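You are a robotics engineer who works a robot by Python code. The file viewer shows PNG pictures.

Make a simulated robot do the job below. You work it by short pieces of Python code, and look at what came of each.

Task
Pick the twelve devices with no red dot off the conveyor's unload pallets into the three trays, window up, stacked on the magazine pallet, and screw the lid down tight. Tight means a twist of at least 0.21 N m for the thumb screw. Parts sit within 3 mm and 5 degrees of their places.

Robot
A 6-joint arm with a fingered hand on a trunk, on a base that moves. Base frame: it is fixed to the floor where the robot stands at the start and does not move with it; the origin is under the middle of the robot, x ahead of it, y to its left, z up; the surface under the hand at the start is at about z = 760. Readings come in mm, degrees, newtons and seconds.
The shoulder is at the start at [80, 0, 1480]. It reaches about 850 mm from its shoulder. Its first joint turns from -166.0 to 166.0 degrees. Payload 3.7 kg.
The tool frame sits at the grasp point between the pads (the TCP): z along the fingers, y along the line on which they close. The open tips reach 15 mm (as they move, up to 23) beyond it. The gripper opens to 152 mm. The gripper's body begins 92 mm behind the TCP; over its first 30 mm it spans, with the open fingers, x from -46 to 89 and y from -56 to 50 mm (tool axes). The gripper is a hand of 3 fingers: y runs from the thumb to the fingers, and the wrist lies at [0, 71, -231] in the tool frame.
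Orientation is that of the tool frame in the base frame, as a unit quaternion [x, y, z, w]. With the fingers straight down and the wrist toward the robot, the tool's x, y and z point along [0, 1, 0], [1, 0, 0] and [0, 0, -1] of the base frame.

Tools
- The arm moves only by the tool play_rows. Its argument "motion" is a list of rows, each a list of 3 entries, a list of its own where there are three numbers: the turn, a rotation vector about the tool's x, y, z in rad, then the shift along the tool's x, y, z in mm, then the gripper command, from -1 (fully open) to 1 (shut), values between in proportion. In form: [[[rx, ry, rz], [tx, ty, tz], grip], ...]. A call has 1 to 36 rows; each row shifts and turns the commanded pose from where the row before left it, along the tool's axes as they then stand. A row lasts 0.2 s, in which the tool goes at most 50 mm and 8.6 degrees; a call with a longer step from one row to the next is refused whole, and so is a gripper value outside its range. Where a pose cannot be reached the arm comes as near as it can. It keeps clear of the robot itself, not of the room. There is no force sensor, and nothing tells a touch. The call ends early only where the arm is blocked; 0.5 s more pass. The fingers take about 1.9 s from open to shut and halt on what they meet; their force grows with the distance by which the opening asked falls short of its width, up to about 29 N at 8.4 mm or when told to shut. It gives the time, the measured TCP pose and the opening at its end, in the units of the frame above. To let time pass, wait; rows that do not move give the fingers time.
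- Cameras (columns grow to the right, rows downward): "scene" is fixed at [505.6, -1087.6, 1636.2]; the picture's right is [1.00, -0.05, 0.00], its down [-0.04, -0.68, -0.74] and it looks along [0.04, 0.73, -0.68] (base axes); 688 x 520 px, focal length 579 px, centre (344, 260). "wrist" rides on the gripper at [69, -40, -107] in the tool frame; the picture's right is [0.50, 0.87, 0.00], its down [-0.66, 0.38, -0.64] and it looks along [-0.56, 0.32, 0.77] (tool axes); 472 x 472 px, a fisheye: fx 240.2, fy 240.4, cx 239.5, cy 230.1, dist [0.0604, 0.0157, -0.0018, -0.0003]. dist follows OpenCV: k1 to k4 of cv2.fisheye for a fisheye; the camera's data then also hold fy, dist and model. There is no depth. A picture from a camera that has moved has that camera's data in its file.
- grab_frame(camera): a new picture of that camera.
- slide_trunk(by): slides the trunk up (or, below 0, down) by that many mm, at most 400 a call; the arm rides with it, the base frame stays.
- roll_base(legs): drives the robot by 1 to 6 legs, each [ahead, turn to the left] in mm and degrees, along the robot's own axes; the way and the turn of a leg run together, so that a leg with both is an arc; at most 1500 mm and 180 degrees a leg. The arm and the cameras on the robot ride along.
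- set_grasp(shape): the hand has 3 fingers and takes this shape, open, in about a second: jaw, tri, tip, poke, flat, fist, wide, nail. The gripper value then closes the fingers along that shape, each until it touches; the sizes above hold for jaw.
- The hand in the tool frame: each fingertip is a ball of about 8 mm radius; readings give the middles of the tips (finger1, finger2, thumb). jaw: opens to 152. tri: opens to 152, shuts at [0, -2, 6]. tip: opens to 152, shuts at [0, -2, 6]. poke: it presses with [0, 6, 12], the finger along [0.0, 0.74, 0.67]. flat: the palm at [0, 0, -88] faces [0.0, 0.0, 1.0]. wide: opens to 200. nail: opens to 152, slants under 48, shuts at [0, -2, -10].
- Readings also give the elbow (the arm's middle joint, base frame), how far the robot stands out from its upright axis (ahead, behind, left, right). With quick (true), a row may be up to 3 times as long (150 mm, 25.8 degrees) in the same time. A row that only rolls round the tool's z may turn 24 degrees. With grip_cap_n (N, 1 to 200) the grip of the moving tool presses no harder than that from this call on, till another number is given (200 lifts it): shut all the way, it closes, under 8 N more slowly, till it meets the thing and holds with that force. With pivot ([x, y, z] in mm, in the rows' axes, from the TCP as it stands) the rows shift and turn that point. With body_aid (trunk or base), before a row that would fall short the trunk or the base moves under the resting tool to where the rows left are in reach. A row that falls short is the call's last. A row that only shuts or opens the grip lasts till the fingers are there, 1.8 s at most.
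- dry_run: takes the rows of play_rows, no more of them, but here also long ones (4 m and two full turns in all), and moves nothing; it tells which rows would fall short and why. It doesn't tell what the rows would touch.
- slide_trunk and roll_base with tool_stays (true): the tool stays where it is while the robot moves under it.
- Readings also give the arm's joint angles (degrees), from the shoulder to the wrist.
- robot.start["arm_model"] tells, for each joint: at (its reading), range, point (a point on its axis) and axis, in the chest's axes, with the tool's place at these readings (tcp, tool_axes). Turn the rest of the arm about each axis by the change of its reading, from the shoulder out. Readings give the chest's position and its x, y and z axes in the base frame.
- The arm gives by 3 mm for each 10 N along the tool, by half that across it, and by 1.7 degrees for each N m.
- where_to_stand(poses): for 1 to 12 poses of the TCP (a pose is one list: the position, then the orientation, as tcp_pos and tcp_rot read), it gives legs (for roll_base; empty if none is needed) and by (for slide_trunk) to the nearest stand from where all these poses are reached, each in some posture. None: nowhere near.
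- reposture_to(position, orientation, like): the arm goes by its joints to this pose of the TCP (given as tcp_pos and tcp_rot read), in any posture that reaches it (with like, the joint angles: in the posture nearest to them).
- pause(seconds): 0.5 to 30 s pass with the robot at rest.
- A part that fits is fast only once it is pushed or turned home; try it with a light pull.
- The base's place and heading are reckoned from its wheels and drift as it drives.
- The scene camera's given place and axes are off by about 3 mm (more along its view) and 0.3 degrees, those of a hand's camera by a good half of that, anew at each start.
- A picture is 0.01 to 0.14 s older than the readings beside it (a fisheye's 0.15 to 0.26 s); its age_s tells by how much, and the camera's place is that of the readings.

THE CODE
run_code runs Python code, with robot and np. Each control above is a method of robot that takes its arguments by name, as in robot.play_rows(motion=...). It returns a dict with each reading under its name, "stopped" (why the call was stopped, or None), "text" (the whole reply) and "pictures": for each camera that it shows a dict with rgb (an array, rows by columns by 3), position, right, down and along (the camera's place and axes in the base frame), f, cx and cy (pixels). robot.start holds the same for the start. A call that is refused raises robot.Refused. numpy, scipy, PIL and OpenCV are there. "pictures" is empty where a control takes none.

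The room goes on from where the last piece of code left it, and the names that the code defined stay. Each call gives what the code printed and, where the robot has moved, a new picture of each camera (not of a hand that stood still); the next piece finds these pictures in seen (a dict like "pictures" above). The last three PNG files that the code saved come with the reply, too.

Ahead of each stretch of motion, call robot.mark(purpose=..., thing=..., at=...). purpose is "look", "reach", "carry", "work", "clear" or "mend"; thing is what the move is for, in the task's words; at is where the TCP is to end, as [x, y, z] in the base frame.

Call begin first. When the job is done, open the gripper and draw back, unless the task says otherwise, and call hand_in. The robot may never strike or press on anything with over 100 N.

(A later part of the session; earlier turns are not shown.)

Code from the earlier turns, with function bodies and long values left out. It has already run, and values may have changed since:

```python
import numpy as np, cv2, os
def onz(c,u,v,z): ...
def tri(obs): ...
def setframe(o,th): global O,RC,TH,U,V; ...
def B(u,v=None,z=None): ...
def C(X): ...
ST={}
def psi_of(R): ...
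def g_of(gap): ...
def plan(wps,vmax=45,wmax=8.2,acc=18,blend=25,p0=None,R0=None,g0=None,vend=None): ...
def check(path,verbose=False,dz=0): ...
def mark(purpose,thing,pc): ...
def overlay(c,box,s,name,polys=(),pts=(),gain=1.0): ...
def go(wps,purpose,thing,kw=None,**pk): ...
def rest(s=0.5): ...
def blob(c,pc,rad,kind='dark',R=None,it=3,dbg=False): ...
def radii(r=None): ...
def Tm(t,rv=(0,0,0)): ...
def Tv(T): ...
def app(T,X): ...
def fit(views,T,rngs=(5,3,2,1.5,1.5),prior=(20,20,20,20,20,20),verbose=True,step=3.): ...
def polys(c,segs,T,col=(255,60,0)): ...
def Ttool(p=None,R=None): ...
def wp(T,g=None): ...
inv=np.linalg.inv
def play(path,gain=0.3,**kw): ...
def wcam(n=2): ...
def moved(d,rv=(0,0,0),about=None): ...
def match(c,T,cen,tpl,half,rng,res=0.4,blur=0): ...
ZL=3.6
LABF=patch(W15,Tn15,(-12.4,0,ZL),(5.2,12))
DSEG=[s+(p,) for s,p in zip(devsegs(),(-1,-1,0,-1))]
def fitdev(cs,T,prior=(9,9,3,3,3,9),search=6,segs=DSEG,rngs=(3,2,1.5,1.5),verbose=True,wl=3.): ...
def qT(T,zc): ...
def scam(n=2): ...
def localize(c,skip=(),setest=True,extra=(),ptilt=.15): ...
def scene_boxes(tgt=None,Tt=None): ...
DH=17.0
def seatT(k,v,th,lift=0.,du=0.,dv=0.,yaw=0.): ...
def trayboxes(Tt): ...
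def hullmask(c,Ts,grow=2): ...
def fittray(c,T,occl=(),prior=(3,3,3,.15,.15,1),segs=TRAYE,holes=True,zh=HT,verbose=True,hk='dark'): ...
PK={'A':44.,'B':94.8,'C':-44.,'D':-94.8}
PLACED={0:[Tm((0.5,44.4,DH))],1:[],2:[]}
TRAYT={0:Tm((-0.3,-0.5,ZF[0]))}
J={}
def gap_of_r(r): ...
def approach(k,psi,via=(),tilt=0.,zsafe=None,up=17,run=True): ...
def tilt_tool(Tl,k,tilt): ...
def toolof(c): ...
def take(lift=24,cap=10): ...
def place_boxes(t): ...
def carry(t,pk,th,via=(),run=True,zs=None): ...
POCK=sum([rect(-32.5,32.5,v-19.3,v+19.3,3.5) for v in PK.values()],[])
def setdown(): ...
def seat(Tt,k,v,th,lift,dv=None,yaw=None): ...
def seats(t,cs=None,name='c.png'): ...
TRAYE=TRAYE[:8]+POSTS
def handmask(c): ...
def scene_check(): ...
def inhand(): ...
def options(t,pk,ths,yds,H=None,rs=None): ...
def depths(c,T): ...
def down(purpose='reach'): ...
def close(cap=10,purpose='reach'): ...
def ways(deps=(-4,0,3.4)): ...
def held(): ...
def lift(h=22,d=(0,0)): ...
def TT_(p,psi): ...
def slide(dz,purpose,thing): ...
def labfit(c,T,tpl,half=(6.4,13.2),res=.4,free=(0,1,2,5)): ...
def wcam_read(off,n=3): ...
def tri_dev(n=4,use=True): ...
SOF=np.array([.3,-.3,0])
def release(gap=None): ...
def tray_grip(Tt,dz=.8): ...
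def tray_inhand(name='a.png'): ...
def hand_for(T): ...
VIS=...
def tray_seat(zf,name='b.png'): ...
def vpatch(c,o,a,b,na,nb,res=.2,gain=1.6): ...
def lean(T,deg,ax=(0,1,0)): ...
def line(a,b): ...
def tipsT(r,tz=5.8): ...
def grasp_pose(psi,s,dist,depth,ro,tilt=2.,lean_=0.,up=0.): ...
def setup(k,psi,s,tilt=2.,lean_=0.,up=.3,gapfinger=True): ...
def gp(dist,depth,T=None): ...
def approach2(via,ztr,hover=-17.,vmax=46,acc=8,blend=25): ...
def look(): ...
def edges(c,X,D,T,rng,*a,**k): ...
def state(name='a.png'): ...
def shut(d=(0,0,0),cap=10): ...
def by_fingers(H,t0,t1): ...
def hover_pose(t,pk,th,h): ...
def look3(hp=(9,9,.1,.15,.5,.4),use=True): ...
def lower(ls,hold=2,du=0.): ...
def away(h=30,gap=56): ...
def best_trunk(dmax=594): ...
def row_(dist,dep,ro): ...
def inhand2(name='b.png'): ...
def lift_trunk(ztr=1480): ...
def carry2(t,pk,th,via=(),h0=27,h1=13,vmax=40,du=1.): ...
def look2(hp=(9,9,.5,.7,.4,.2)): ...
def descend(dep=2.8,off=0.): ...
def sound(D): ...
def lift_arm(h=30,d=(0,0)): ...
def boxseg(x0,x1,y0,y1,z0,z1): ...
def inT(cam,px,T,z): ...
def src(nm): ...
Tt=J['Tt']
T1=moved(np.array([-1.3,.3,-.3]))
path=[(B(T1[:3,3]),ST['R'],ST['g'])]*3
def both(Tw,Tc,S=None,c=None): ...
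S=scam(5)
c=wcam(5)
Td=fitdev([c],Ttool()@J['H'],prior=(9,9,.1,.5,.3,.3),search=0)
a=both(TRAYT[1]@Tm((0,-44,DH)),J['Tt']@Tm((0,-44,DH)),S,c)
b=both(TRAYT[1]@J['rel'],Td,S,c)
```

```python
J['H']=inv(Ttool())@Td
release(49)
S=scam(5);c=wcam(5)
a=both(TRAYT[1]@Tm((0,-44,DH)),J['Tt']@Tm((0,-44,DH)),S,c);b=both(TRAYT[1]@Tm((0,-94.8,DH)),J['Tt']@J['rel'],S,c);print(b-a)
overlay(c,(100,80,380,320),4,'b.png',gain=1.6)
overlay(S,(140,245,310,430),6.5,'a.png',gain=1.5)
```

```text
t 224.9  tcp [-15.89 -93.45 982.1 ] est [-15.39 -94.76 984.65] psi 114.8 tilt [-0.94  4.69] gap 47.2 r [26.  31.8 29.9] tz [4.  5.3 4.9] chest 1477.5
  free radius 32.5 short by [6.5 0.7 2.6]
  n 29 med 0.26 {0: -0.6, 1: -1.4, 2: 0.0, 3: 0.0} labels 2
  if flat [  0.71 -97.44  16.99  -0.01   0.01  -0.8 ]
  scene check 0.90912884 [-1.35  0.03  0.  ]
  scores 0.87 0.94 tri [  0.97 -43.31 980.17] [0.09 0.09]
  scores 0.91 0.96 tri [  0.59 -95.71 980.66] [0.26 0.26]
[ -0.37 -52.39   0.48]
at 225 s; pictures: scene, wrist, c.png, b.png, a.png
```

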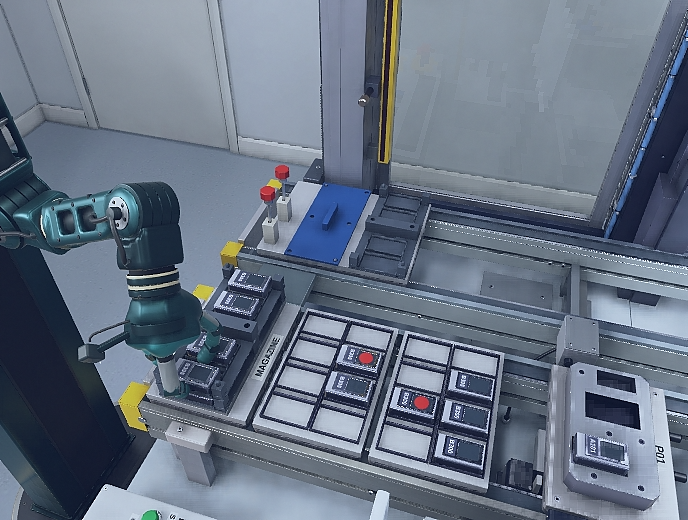

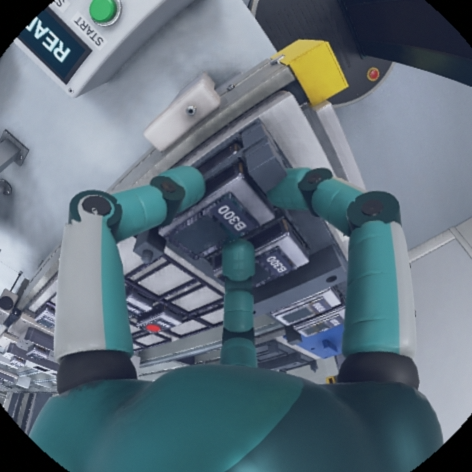

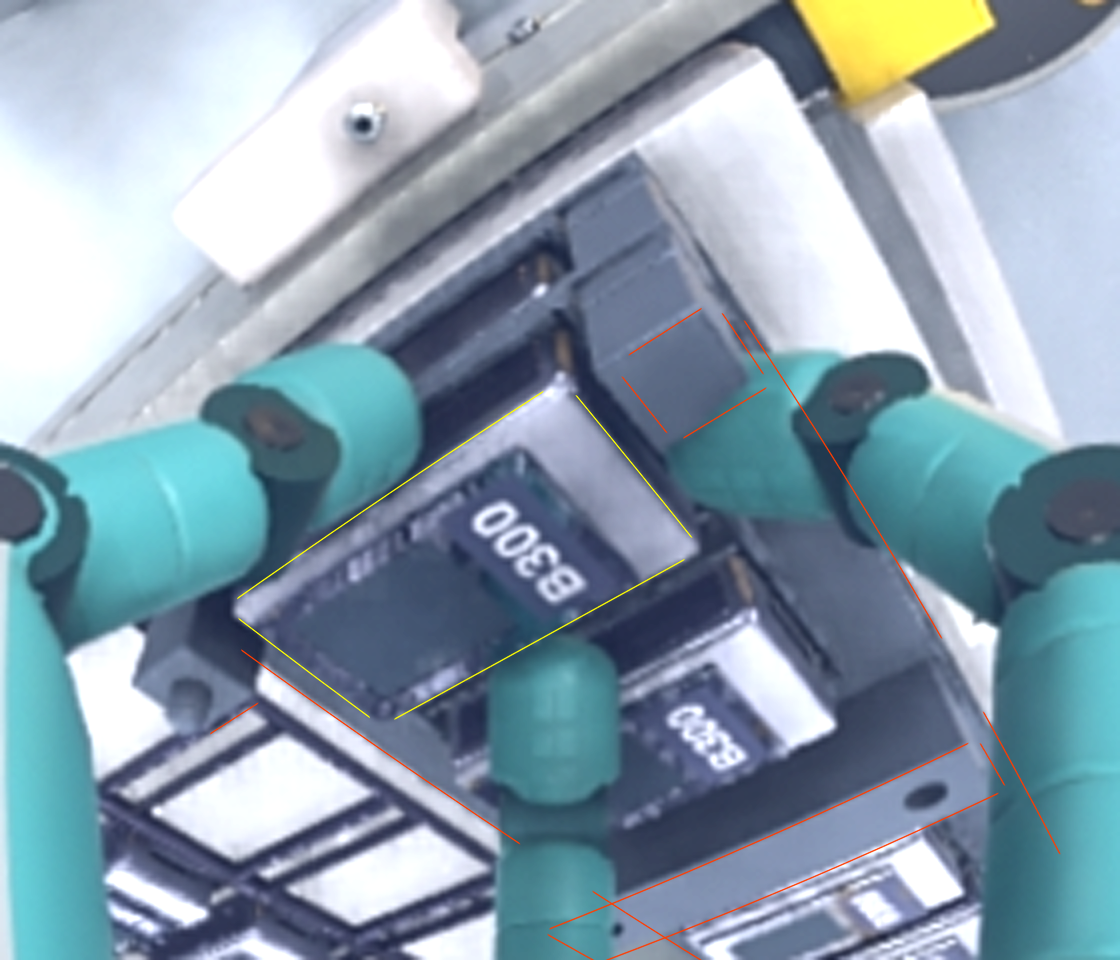

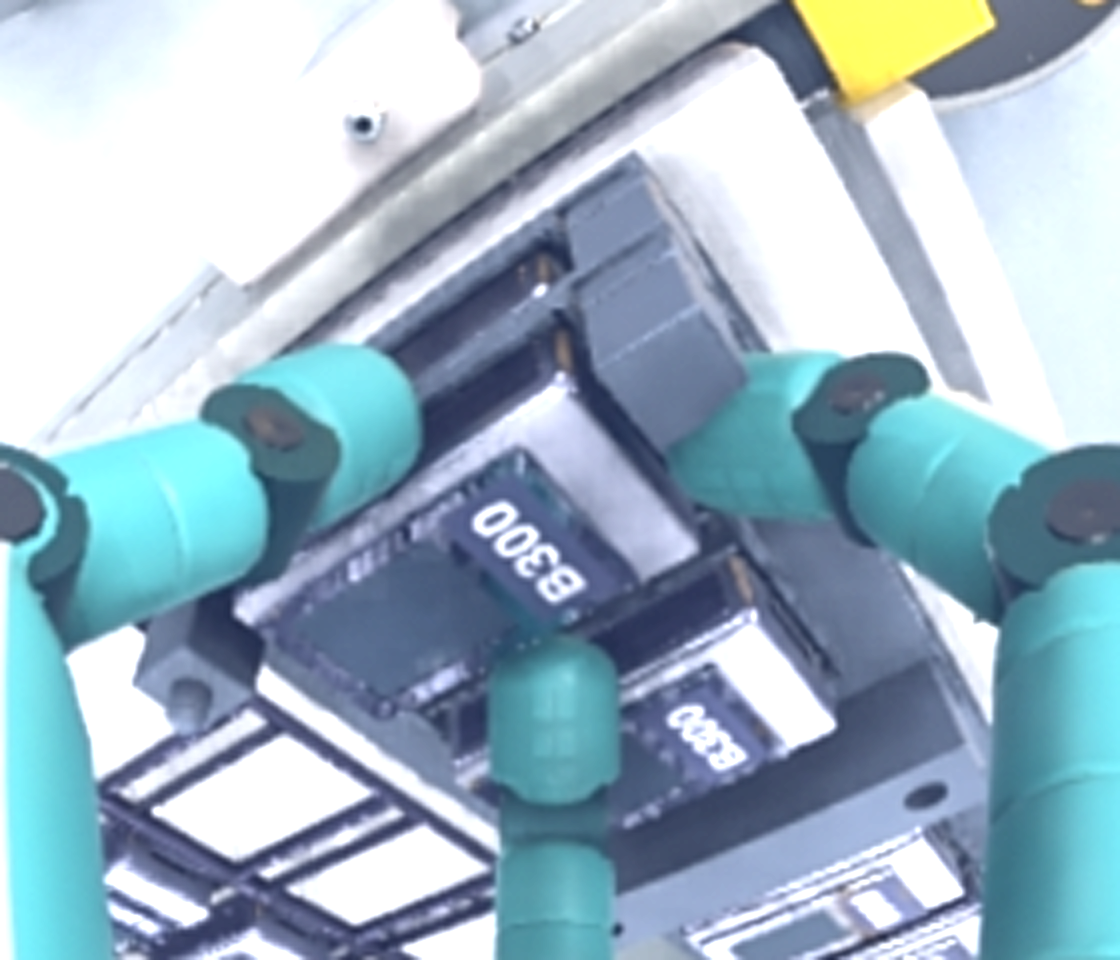

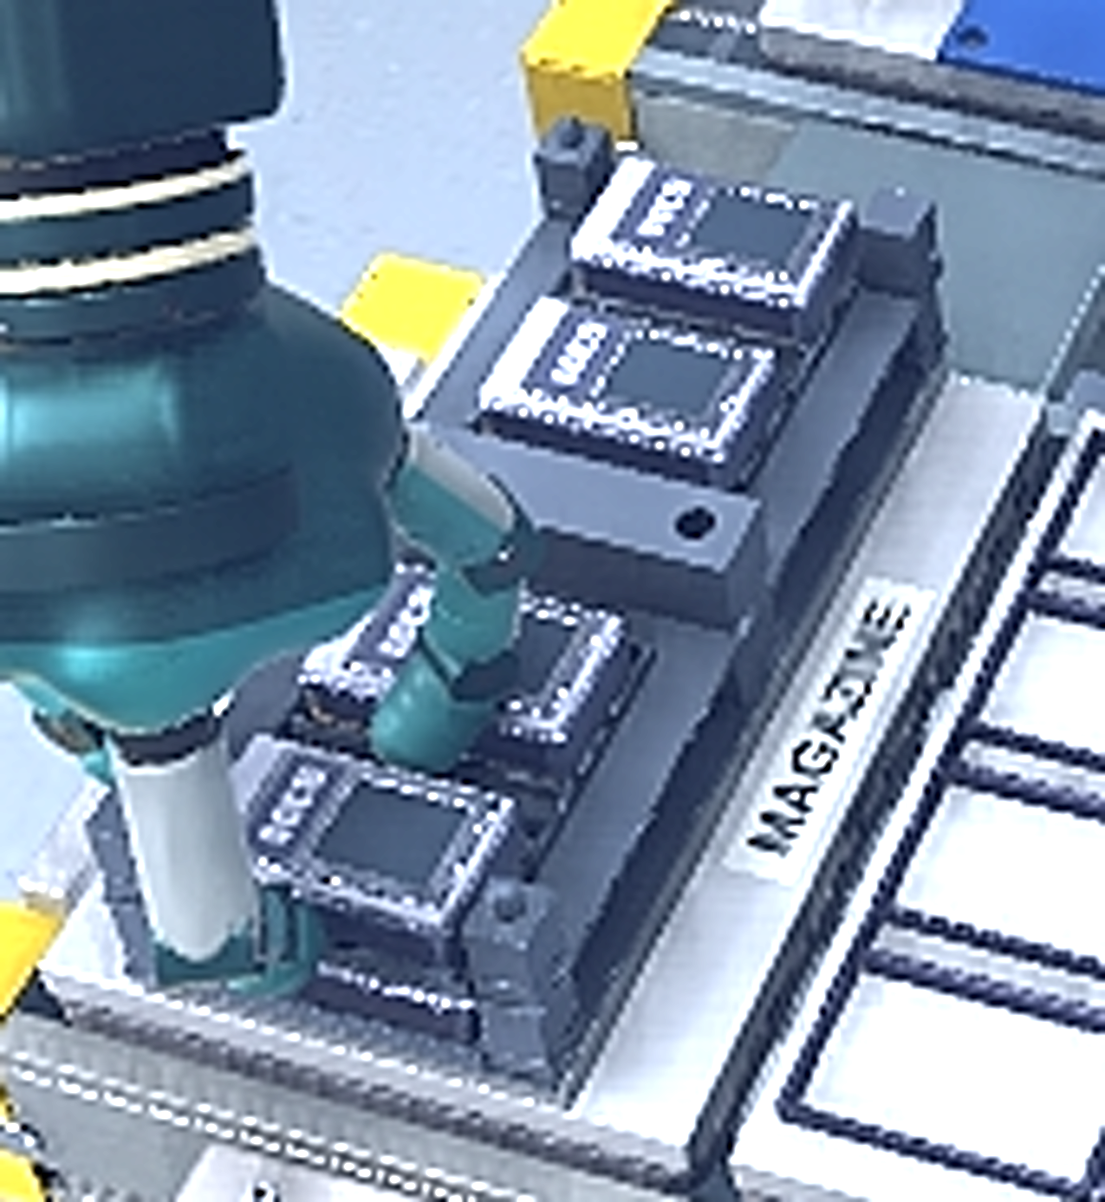

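```python
PLACED[1].append(Tm((0.4,-96.0,DH)))
print(J['Tsup'].round(2),Tv(J['Tsup']))
Tg=TT_((180,336,949.3),150)
for z in (1400,1390,1380,1370,1360):print(z,qT(Tg,z))
for z in (1480,1440,1400): print(z,qT(TT_((0,-7,1011.3),150),z),qT(TT_((0,-7,1040),150),z))
S=scam(5)
T3=Tm((180,343,926.5))
print([C(onz(S,*blob(S,app(T3,(s*38,0,22)),4.2,'dark',R=7),948.5)) for s in(-1,1)])
overlay(S,(240,150,450,300),5,'a.png',polys(S,TRAYE,T3),gain=1.4)
```

```text
[[  1.    -0.     0.   181.66]
 [  0.     1.    -0.   343.61]
 [ -0.     0.     1.   948.6 ]
 [  0.     0.     0.     1.  ]] [181.66 343.61 948.6    0.06   0.17   0.02]
1400 (array([-45.03,  57.42,   0.  ,  25.7 , -39.78, -73.69, -98.92]), np.float64(603.783560639132))
1390 (array([ -45.03,   56.  ,    0.  ,   31.  ,  -39.13,  -76.7 , -101.48]), np.float64(600.2072177909768))
1380 (array([ -45.03,   55.22,    0.  ,   34.9 ,  -38.71,  -79.11, -103.48]), np.float64(596.7770274555661))
1370 (array([ -45.03,   54.76,    0.  ,   38.06,  -38.42,  -81.23, -105.19]), np.float64(593.495523764938))
1360 (array([ -45.03,   54.52,    0.  ,   40.74,  -38.21,  -83.15, -106.72]), np.float64(590.3651861173173))
1480 (array([ -11.67,   -6.93,    0.  ,  127.92,  -24.11,  -88.2 , -147.05]), np.float64(335.3820898827541)) (array([ -11.67,   -4.51,    0.  ,  132.47,  -24.18,  -94.56, -149.9 ]), np.float64(315.6383196446546))
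1440 (array([ -11.67,   -3.36,    0.  ,  134.15,  -24.29,  -97.14, -151.07]), np.float64(308.25107431343986)) (array([ -11.68,    0.05,    0.  ,  138.12,  -24.87, -103.86, -154.19]), np.float64(290.62196692433145))
1400 (array([ -11.68,    1.6 ,    0.  ,  139.56,  -25.21, -106.56, -155.49]), np.float64(284.17653621764043)) (array([ -11.68,    6.06,    0.  ,  142.86,  -26.45, -113.55, -159.09]), np.float64(269.24841096993174))
[array([140.93, 343.04, 948.5 ]), array([217.46, 343.21, 948.5 ])]
at 225 s; pictures: a.png
```

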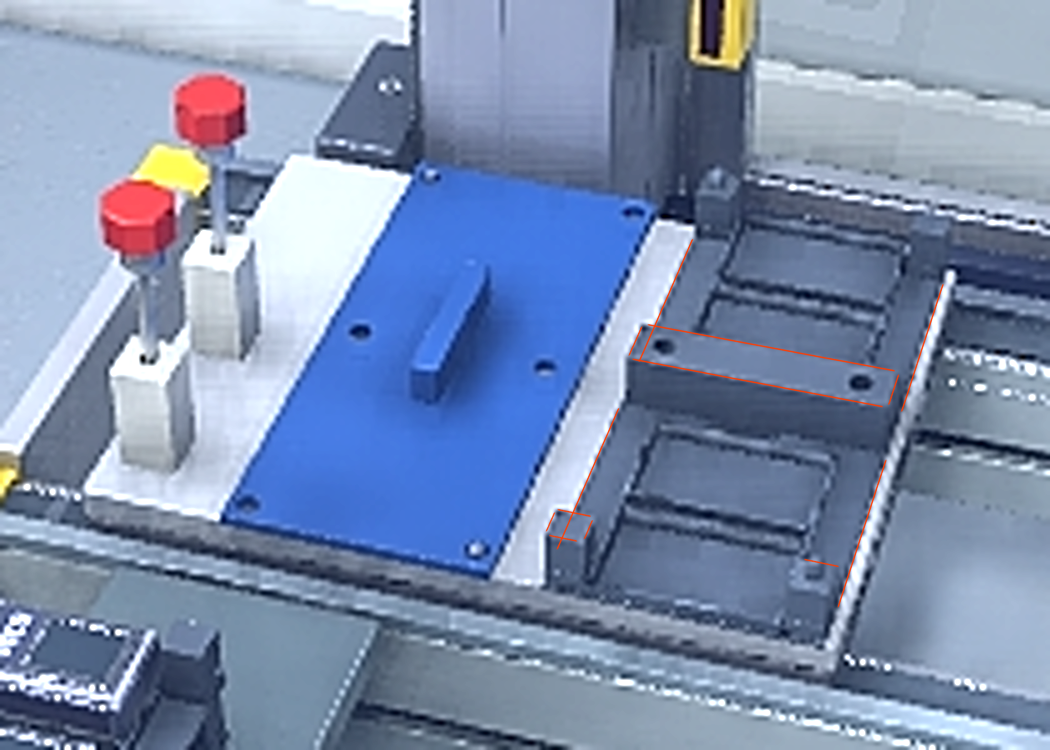

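```python
def away(h=30,du=6):
    tl=Tv(Ttool()@inv(TT_((0,0,0),psi_of(ST['R']))))[3]
    return [wp(moved(np.array([0,0,9.]))),wp(moved(np.array([du,0,h]),(-tl*.4,0,0)))]
via=away(34)
dz=1372-ST['cp'][2]
hov=TT_((179.5,336,977),150)
wps=via+[((70,60,1050),135,None),((165,260,1078),150,None),wp(Tm((0,0,-dz))@hov,g_of(50))]
path=plan(wps,vmax=46,acc=7,blend=30,vend=10);print(len(path),check(path))
for p,R,g in path:print(C(p),round(psi_of(R)))
```

```text
17 [20, 17, 14, 13, 12, 11, 10, 10, 11, 12, 14, 17, 21, 23, 25, 27, 29]
[-15.34 -94.76 991.26] 115
[ -12.86  -94.76 1004.2 ] 115
[  -6.9   -89.34 1018.57] 116
[   4.73  -67.23 1024.23] 119
[  19.58  -38.28 1030.09] 122
[  37.41   -3.53 1037.13] 127
[  56.93   34.53 1044.84] 132
[  76.07   72.93 1051.7 ] 136
[  94.62  111.84 1057.26] 139
[ 113.12  150.79 1062.71] 142
[ 131.63  189.74 1068.16] 145
[ 149.73  227.84 1073.5 ] 148
[ 163.22  260.65 1077.5 ] 150
[ 170.48  288.74 1079.7 ] 150
[ 174.73  310.98 1081.02] 150
[ 177.73  326.73 1081.95] 150
[ 179.5  336.  1082.5] 150
at 225 s; pictures: none, as the robot has not moved
```

```python
wps=via+[((70,60,1050),135,g_of(60)),((165,260,1078),150,g_of(60)),wp(Tm((0,0,-dz))@hov,g_of(50))]
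go(wps,'reach','tray',vmax=46,acc=7,blend=30,vend=10,kw=dict(gain=0));slide(dz,'reach','tray');rest()
ST['p']=ST['pm']-RC@[.2,2.4,-1.8]
c=wcam(4)
T=fit([(c,TRAYE[:6]+TRAYE[8:])],Tm((179.5,343,926.5)),rngs=(8,5,3,2),prior=(5,5,4,.2,.2,2),verbose=False)
T=fittray(c,T,prior=(4,4,3,.15,.15,1.5));J['Tsup']=T
overlay(c,(0,0,472,372),2.6,'a.png',polys(c,TRAYE,T)+polys(c,POCK,T,(0,255,0)),gain=1.3)
seats(1)
S=scam(4);print([C(onz(S,*blob(S,app(TRAYT[1],(s*38,0,22)),4.2,'dark',R=7),984.5)) for s in(-1,1)])
```

```text
margins [20, 17, 14, 13, 12, 11, 10, 10, 11, 12, 14, 17, 21, 23, 25, 27, 29]
t 228.8  tcp [ 179.52  338.32 1079.7 ] est [ 179.5  336.  1082.5] psi 150.0 tilt [-0.01 -0.16] gap 49.8 r [33.5 32.1 33.4] tz [5.9 6.4 5.6] chest 1479.4
  err [ 0.02  2.32 -2.8 ]
t 230.7  tcp [179.45 338.51 974.4 ] est [179.5 336.  977.6] psi 150.0 tilt [-0.01 -0.16] gap 49.8 r [33.9 32.1 33.4] tz [6.2 6.4 5.6] chest 1374.5
t 231.2  tcp [179.48 338.42 973.9 ] est [179.5 336.  977.6] psi 150.0 tilt [-0.01 -0.16] gap 49.8 r [33.9 32.1 33.4] tz [6.2 6.4 5.6] chest 1374.6
  tray n 154 med 0.06 {0: 0.0, 1: -0.1, 2: -0.0, 3: 0.1, 4: 0.1, 5: -0.0, 6: 0.4, 8: -0.1, 9: -0.5, 10: -0.8, 11: 0.3, 12: -0.7} holes [] -> [177.91 343.82 924.3   -0.15   0.04   0.05]
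  pocket   44.1 scene score 0.90 off [-0.25 -2.27]
  pocket   95.0 scene score 0.91 off [-0.52 -1.45]
  pocket  -45.2 scene score 0.92 off [-0.52  0.43]
  pocket  -96.0 scene score 0.92 off [-0.89 -1.08]
[array([-38.22,   1.23, 984.5 ]), array([ 38.1 ,   1.24, 984.5 ])]
at 231 s; pictures: scene, wrist, a.png, c.png
```

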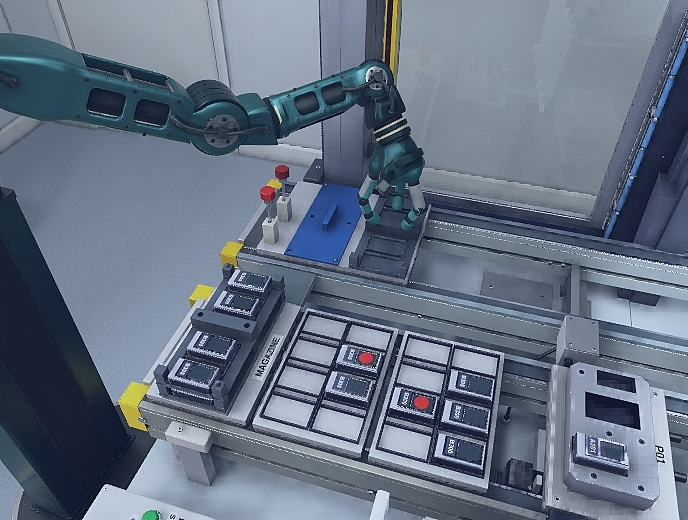

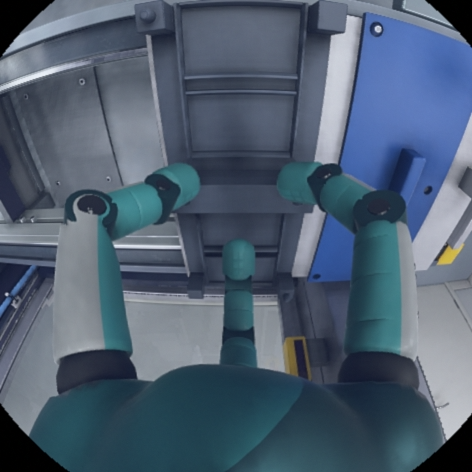

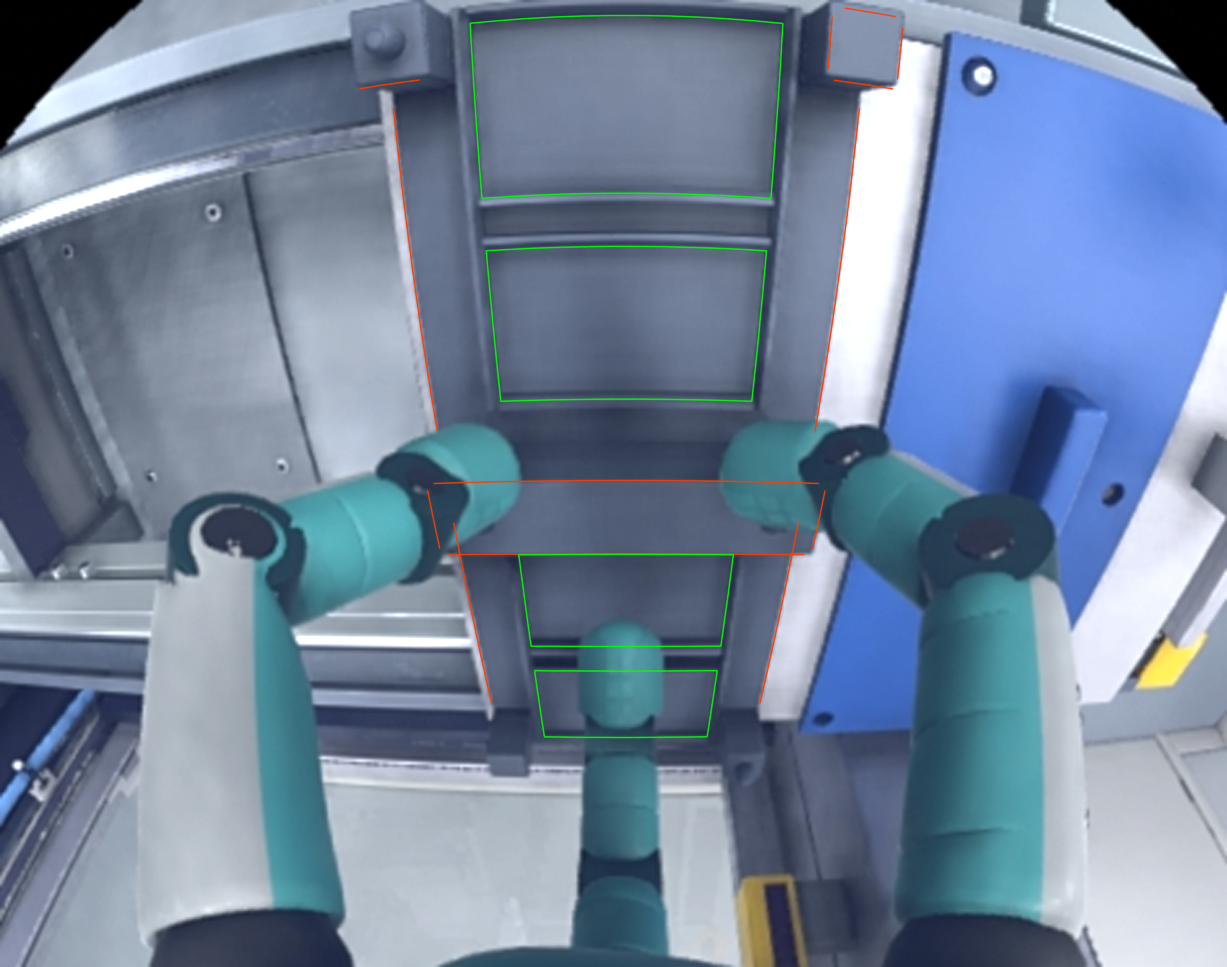

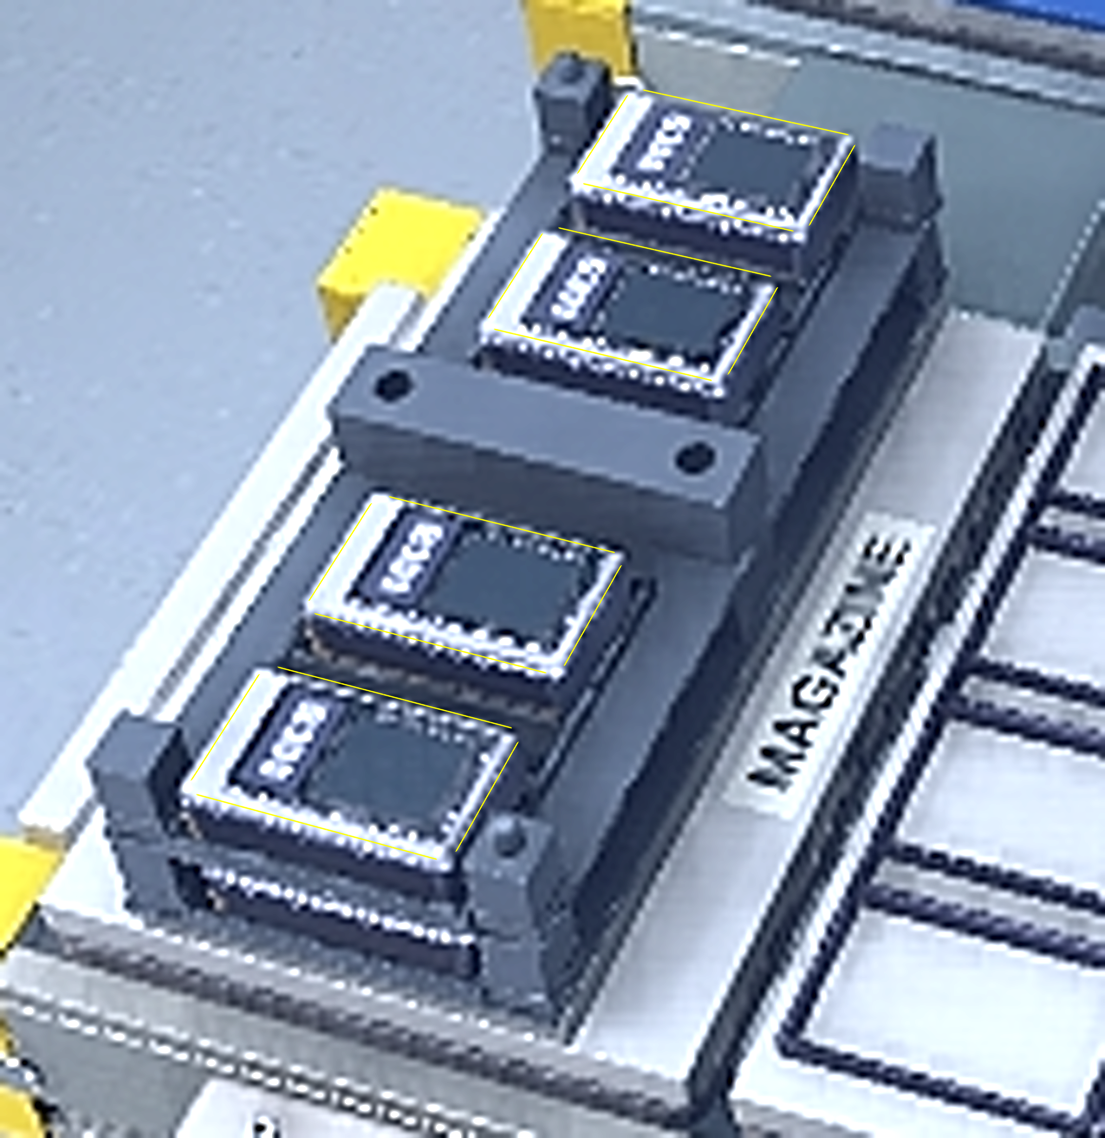

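```python
TRAYT[1]=Tm((0.2,2.0,962.5))
Tg=Tm(J['Tsup'][:3,3])@TT_((0,-7,22.8),150);print(qT(Tg,ST['cp'][2]))
T=tray_grip(J['Tsup']);print(Tv(T))
c=wcam(2);overlay(c,(0,0,472,372),2.6,'a.png',polys(c,TRAYE,T)+polys(c,POCK,T,(0,255,0)),gain=1.3)
```

```text
(array([ -45.1 ,   54.42,    0.  ,   37.36,  -38.52,  -80.44, -104.46]), np.float64(594.2567939589522))
margins [30, 32, 33, 34, 35]
t 232.4  tcp [178.84 338.71 945.8 ] est [177.92 336.82 947.1 ] psi 150.0 tilt [-0.01 -0.16] gap 49.8 r [33.9 32.1 33.4] tz [6.2 6.4 5.6] chest 1374.6
  err [ 0.92  1.9  -1.3 ]
t 233.7  tcp [179.27 336.95 945.3 ] est [177.92 336.82 947.1 ] psi 150.0 tilt [-0.01 -0.16] gap 33.0 r [15.6 24.4 16.4] tz [2.6 4.8 3.7] chest 1374.1
  tray n 129 med 0.06 {0: -0.0, 1: -0.1, 2: 0.0, 3: 0.0, 4: -0.1, 5: 0.1, 6: 0.9, 8: -0.7, 9: -0.1, 10: -0.9, 11: 0.3} holes [] -> [177.39 346.27 925.86  -0.16   0.03   0.07]
  tips in tray [[-12.9, -17.5, 18.6], [0.4, 14.9, 16.5], [14.7, -17.8, 17.5]]
[177.39 346.27 925.86  -0.16   0.03   0.07]
at 234 s; pictures: scene, wrist, a.png
```

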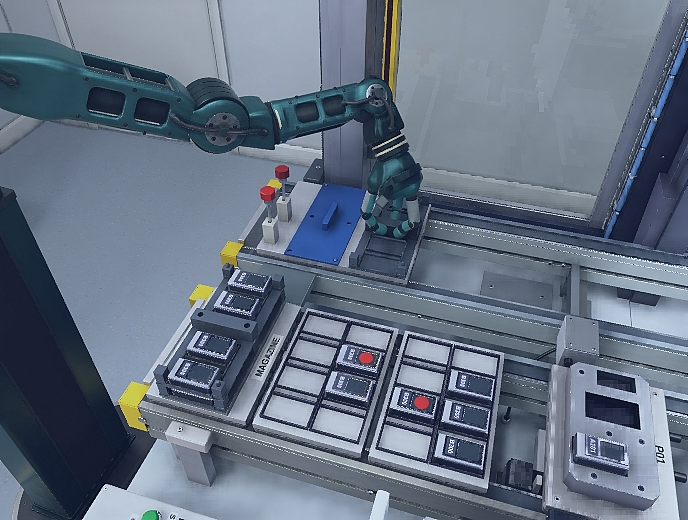

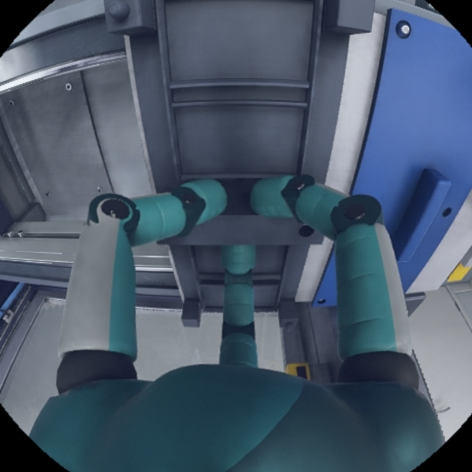

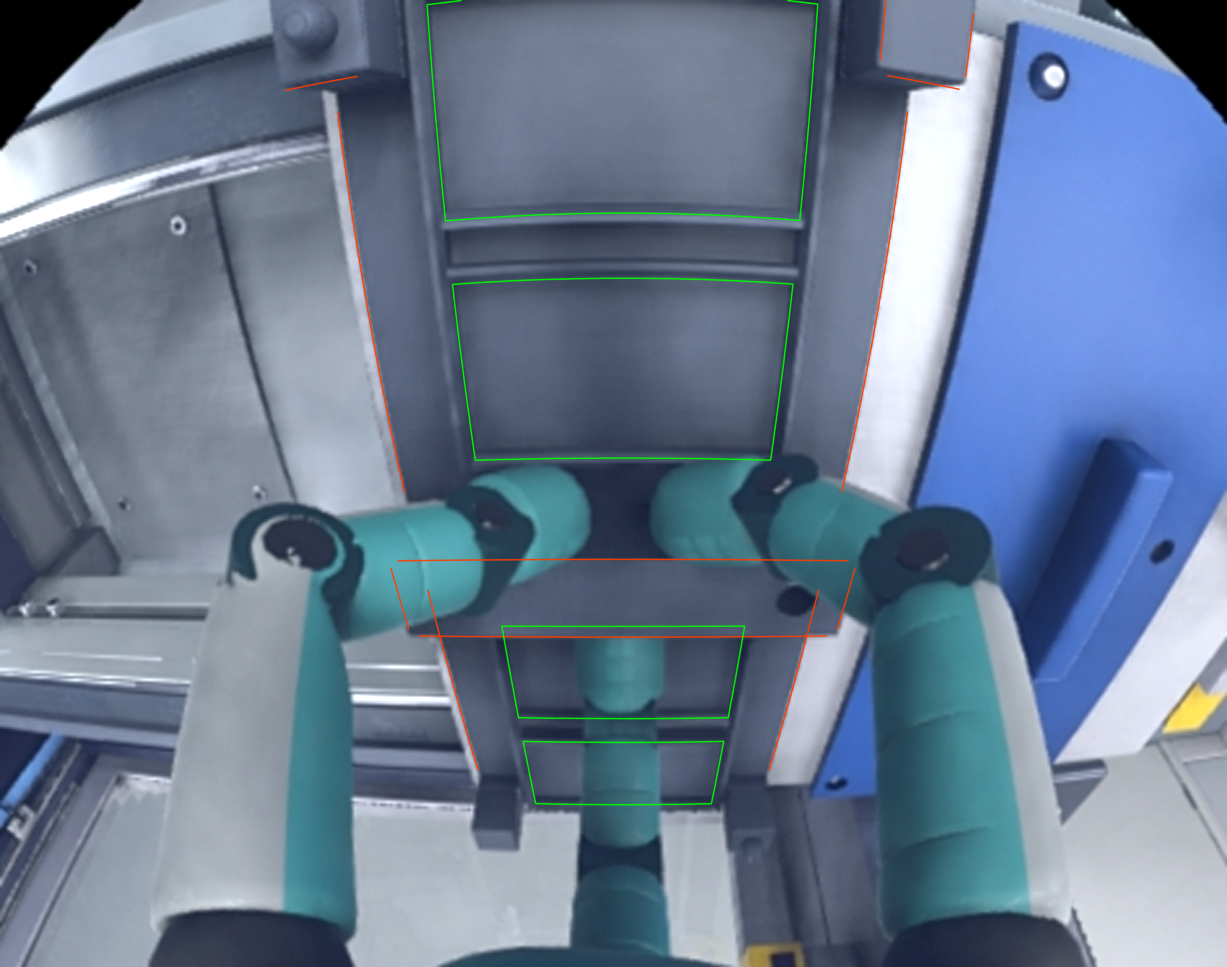

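```python
J['HT']=inv(Ttool())@T
go([wp(moved(np.array([.3,-1.6,2.]))),wp(moved(np.array([.3,-1.6,14.])))],'carry','tray',vmax=8,acc=3,blend=1.5,vend=6,kw=dict(gain=0))
slide(min(1480-ST['cp'][2],ST['r']['trunk travel left (down, up)'][1]),'carry','tray');rest()
T=tray_inhand();print(Tv(T))
```

```text
margins [34, 33, 32]
t 235.6  tcp [180.05 336.28 960.5 ] est [178.22 335.22 961.1 ] psi 150.0 tilt [-0.01 -0.16] gap 32.0 r [15.6 25.3 16.1] tz [2.6 5.4 2.6] chest 1374.8
  err [ 1.83  1.06 -0.6 ]
t 237.4  tcp [ 180.04  336.6  1065.9 ] est [ 178.22  335.22 1063.2 ] psi 150.0 tilt [-0.01 -0.16] gap 32.0 r [15.  25.2 16.1] tz [2.  6.3 2.6] chest 1476.9
t 237.9  tcp [ 180.47  336.86 1065.5 ] est [ 178.22  335.22 1063.2 ] psi 150.0 tilt [-0.01 -0.16] gap 32.0 r [15.  25.2 16.1] tz [2.  6.3 2.6] chest 1476.9
  tray n 124 med 0.12 {0: -0.0, 1: -0.2, 2: 0.1, 3: -0.0, 4: 0.0, 5: -0.0, 6: 0.5, 8: -0.2, 9: -0.1, 10: -1.2, 11: 0.4} holes [] -> [ 177.9   344.76 1041.43   -3.61   -1.64   -1.08]
  change [ 0.22  0.09 -0.53 -3.45 -1.66 -1.16] tips in tray [[-12.2, -17.7, 19.1], [0.4, 14.6, 16.4], [14.4, -19.6, 17.6]]
[ 177.9   344.76 1041.43   -3.61   -1.64   -1.08]
at 238 s; pictures: scene, wrist, a.png
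```

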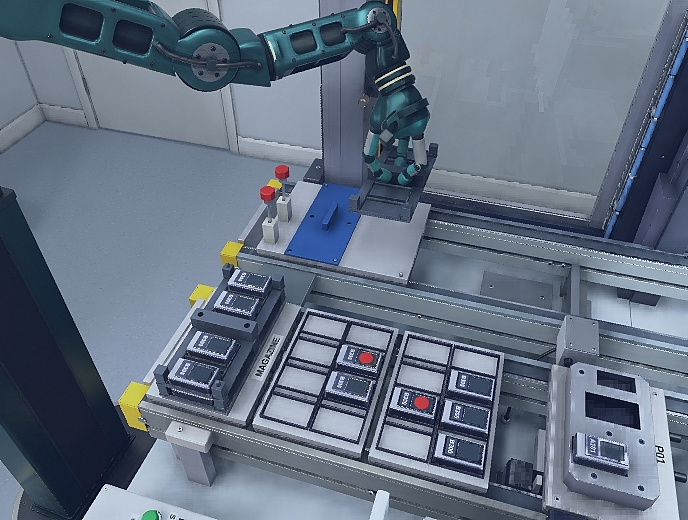

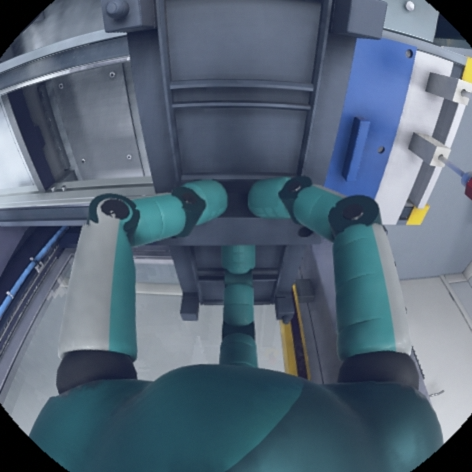

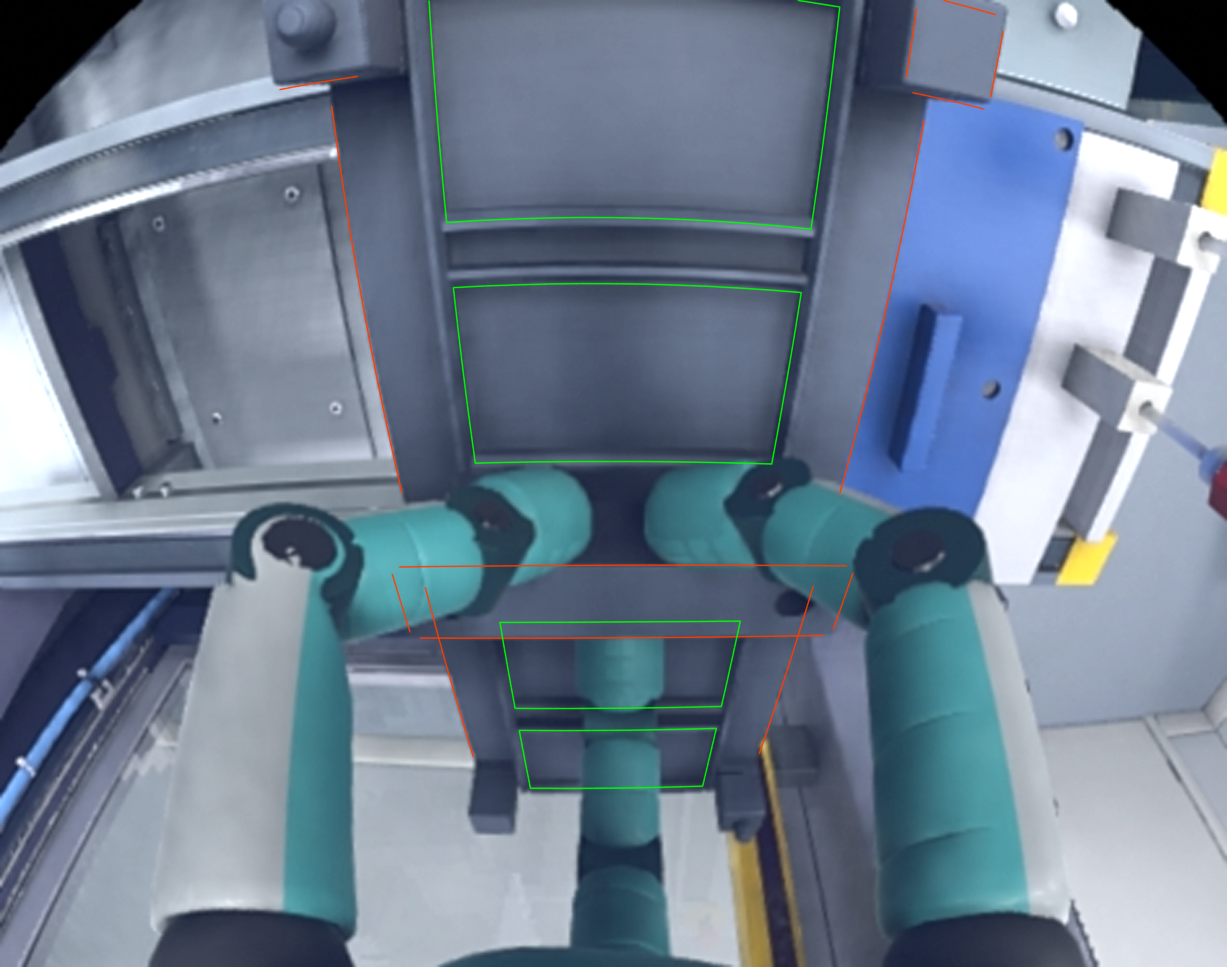

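```python
ST['p']=ST['pm']-RC@[.2,2.4,-1.8]
tg=Tm((0,1.3,988.5))
wps=[wp(hand_for(Tm((165,260,1042)))),wp(hand_for(Tm((100,110,1030)))),wp(hand_for(Tm((12,8,1020)))),wp(hand_for(Tm((0,0,16))@tg))]
go(wps,'carry','tray',vmax=38,acc=6,blend=30,vend=3,kw=dict(gain=0));rest()
S=scam(5);T0=Ttool()@J['HT'];print(Tv(T0))
Tsc=fit([(S,VIS)],T0,rngs=(3,2,1.5,1.5),prior=(4,4,1,.5,.5,2));print(Tv(Tsc))
print('holes',[C(onz(S,*blob(S,app(Tsc,(s*38,0,22)),4.2,'dark',R=7),Tsc[2,3]+22)) for s in(-1,1)])
overlay(S,(140,225,310,430),5.8,'b.png',polys(S,VIS,Tsc),gain=1.5)
overlay(S,(140,225,310,430),5.8,'c.png',gain=1.7)
c=wcam(4);overlay(c,(0,0,472,372),2.6,'a.png',polys(c,TRAYE,T0)+polys(c,POCK,T0,(0,255,0)),gain=1.3)
```

```text
margins [31, 29, 27, 25, 23, 21, 19, 18, 17, 17, 17, 17, 17, 17, 17, 17, 17]
t 241.7  tcp [   0.02   -7.64 1025.1 ] est [   1.12   -9.58 1025.6 ] psi 151.4 tilt [-1.68  3.54] gap 31.5 r [15.  25.2 16.1] tz [2.  6.3 2.6] chest 1476.9
  err [-1.1   1.94 -0.5 ]
t 242.2  tcp [  -0.17   -7.7  1025.2 ] est [   1.12   -9.58 1025.6 ] psi 151.4 tilt [-1.68  3.54] gap 30.8 r [15.  25.2 16.1] tz [2.  6.3 2.6] chest 1477.7
[   0.     1.3 1004.5    0.    -0.     0. ]
  n 118 med|r| 0.13 {0: 0.1, 1: -0.2, 2: 0.0, 3: 0.1, 4: 0.8, 5: 0.1, 6: 0.1, 7: -0.2, 8: 0.4, 9: 0.0, 10: 0.6, 11: 0.6, 12: 0.4, 14: -0.0, 15: -0.1}
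[  -1.16    2.4  1004.75   -0.37    0.43   -0.25]
holes [array([ -39.95,    2.7 , 1026.75]), array([  37.85,    0.67, 1026.75])]
at 242 s; pictures: scene, wrist, b.png, c.png, a.png
```

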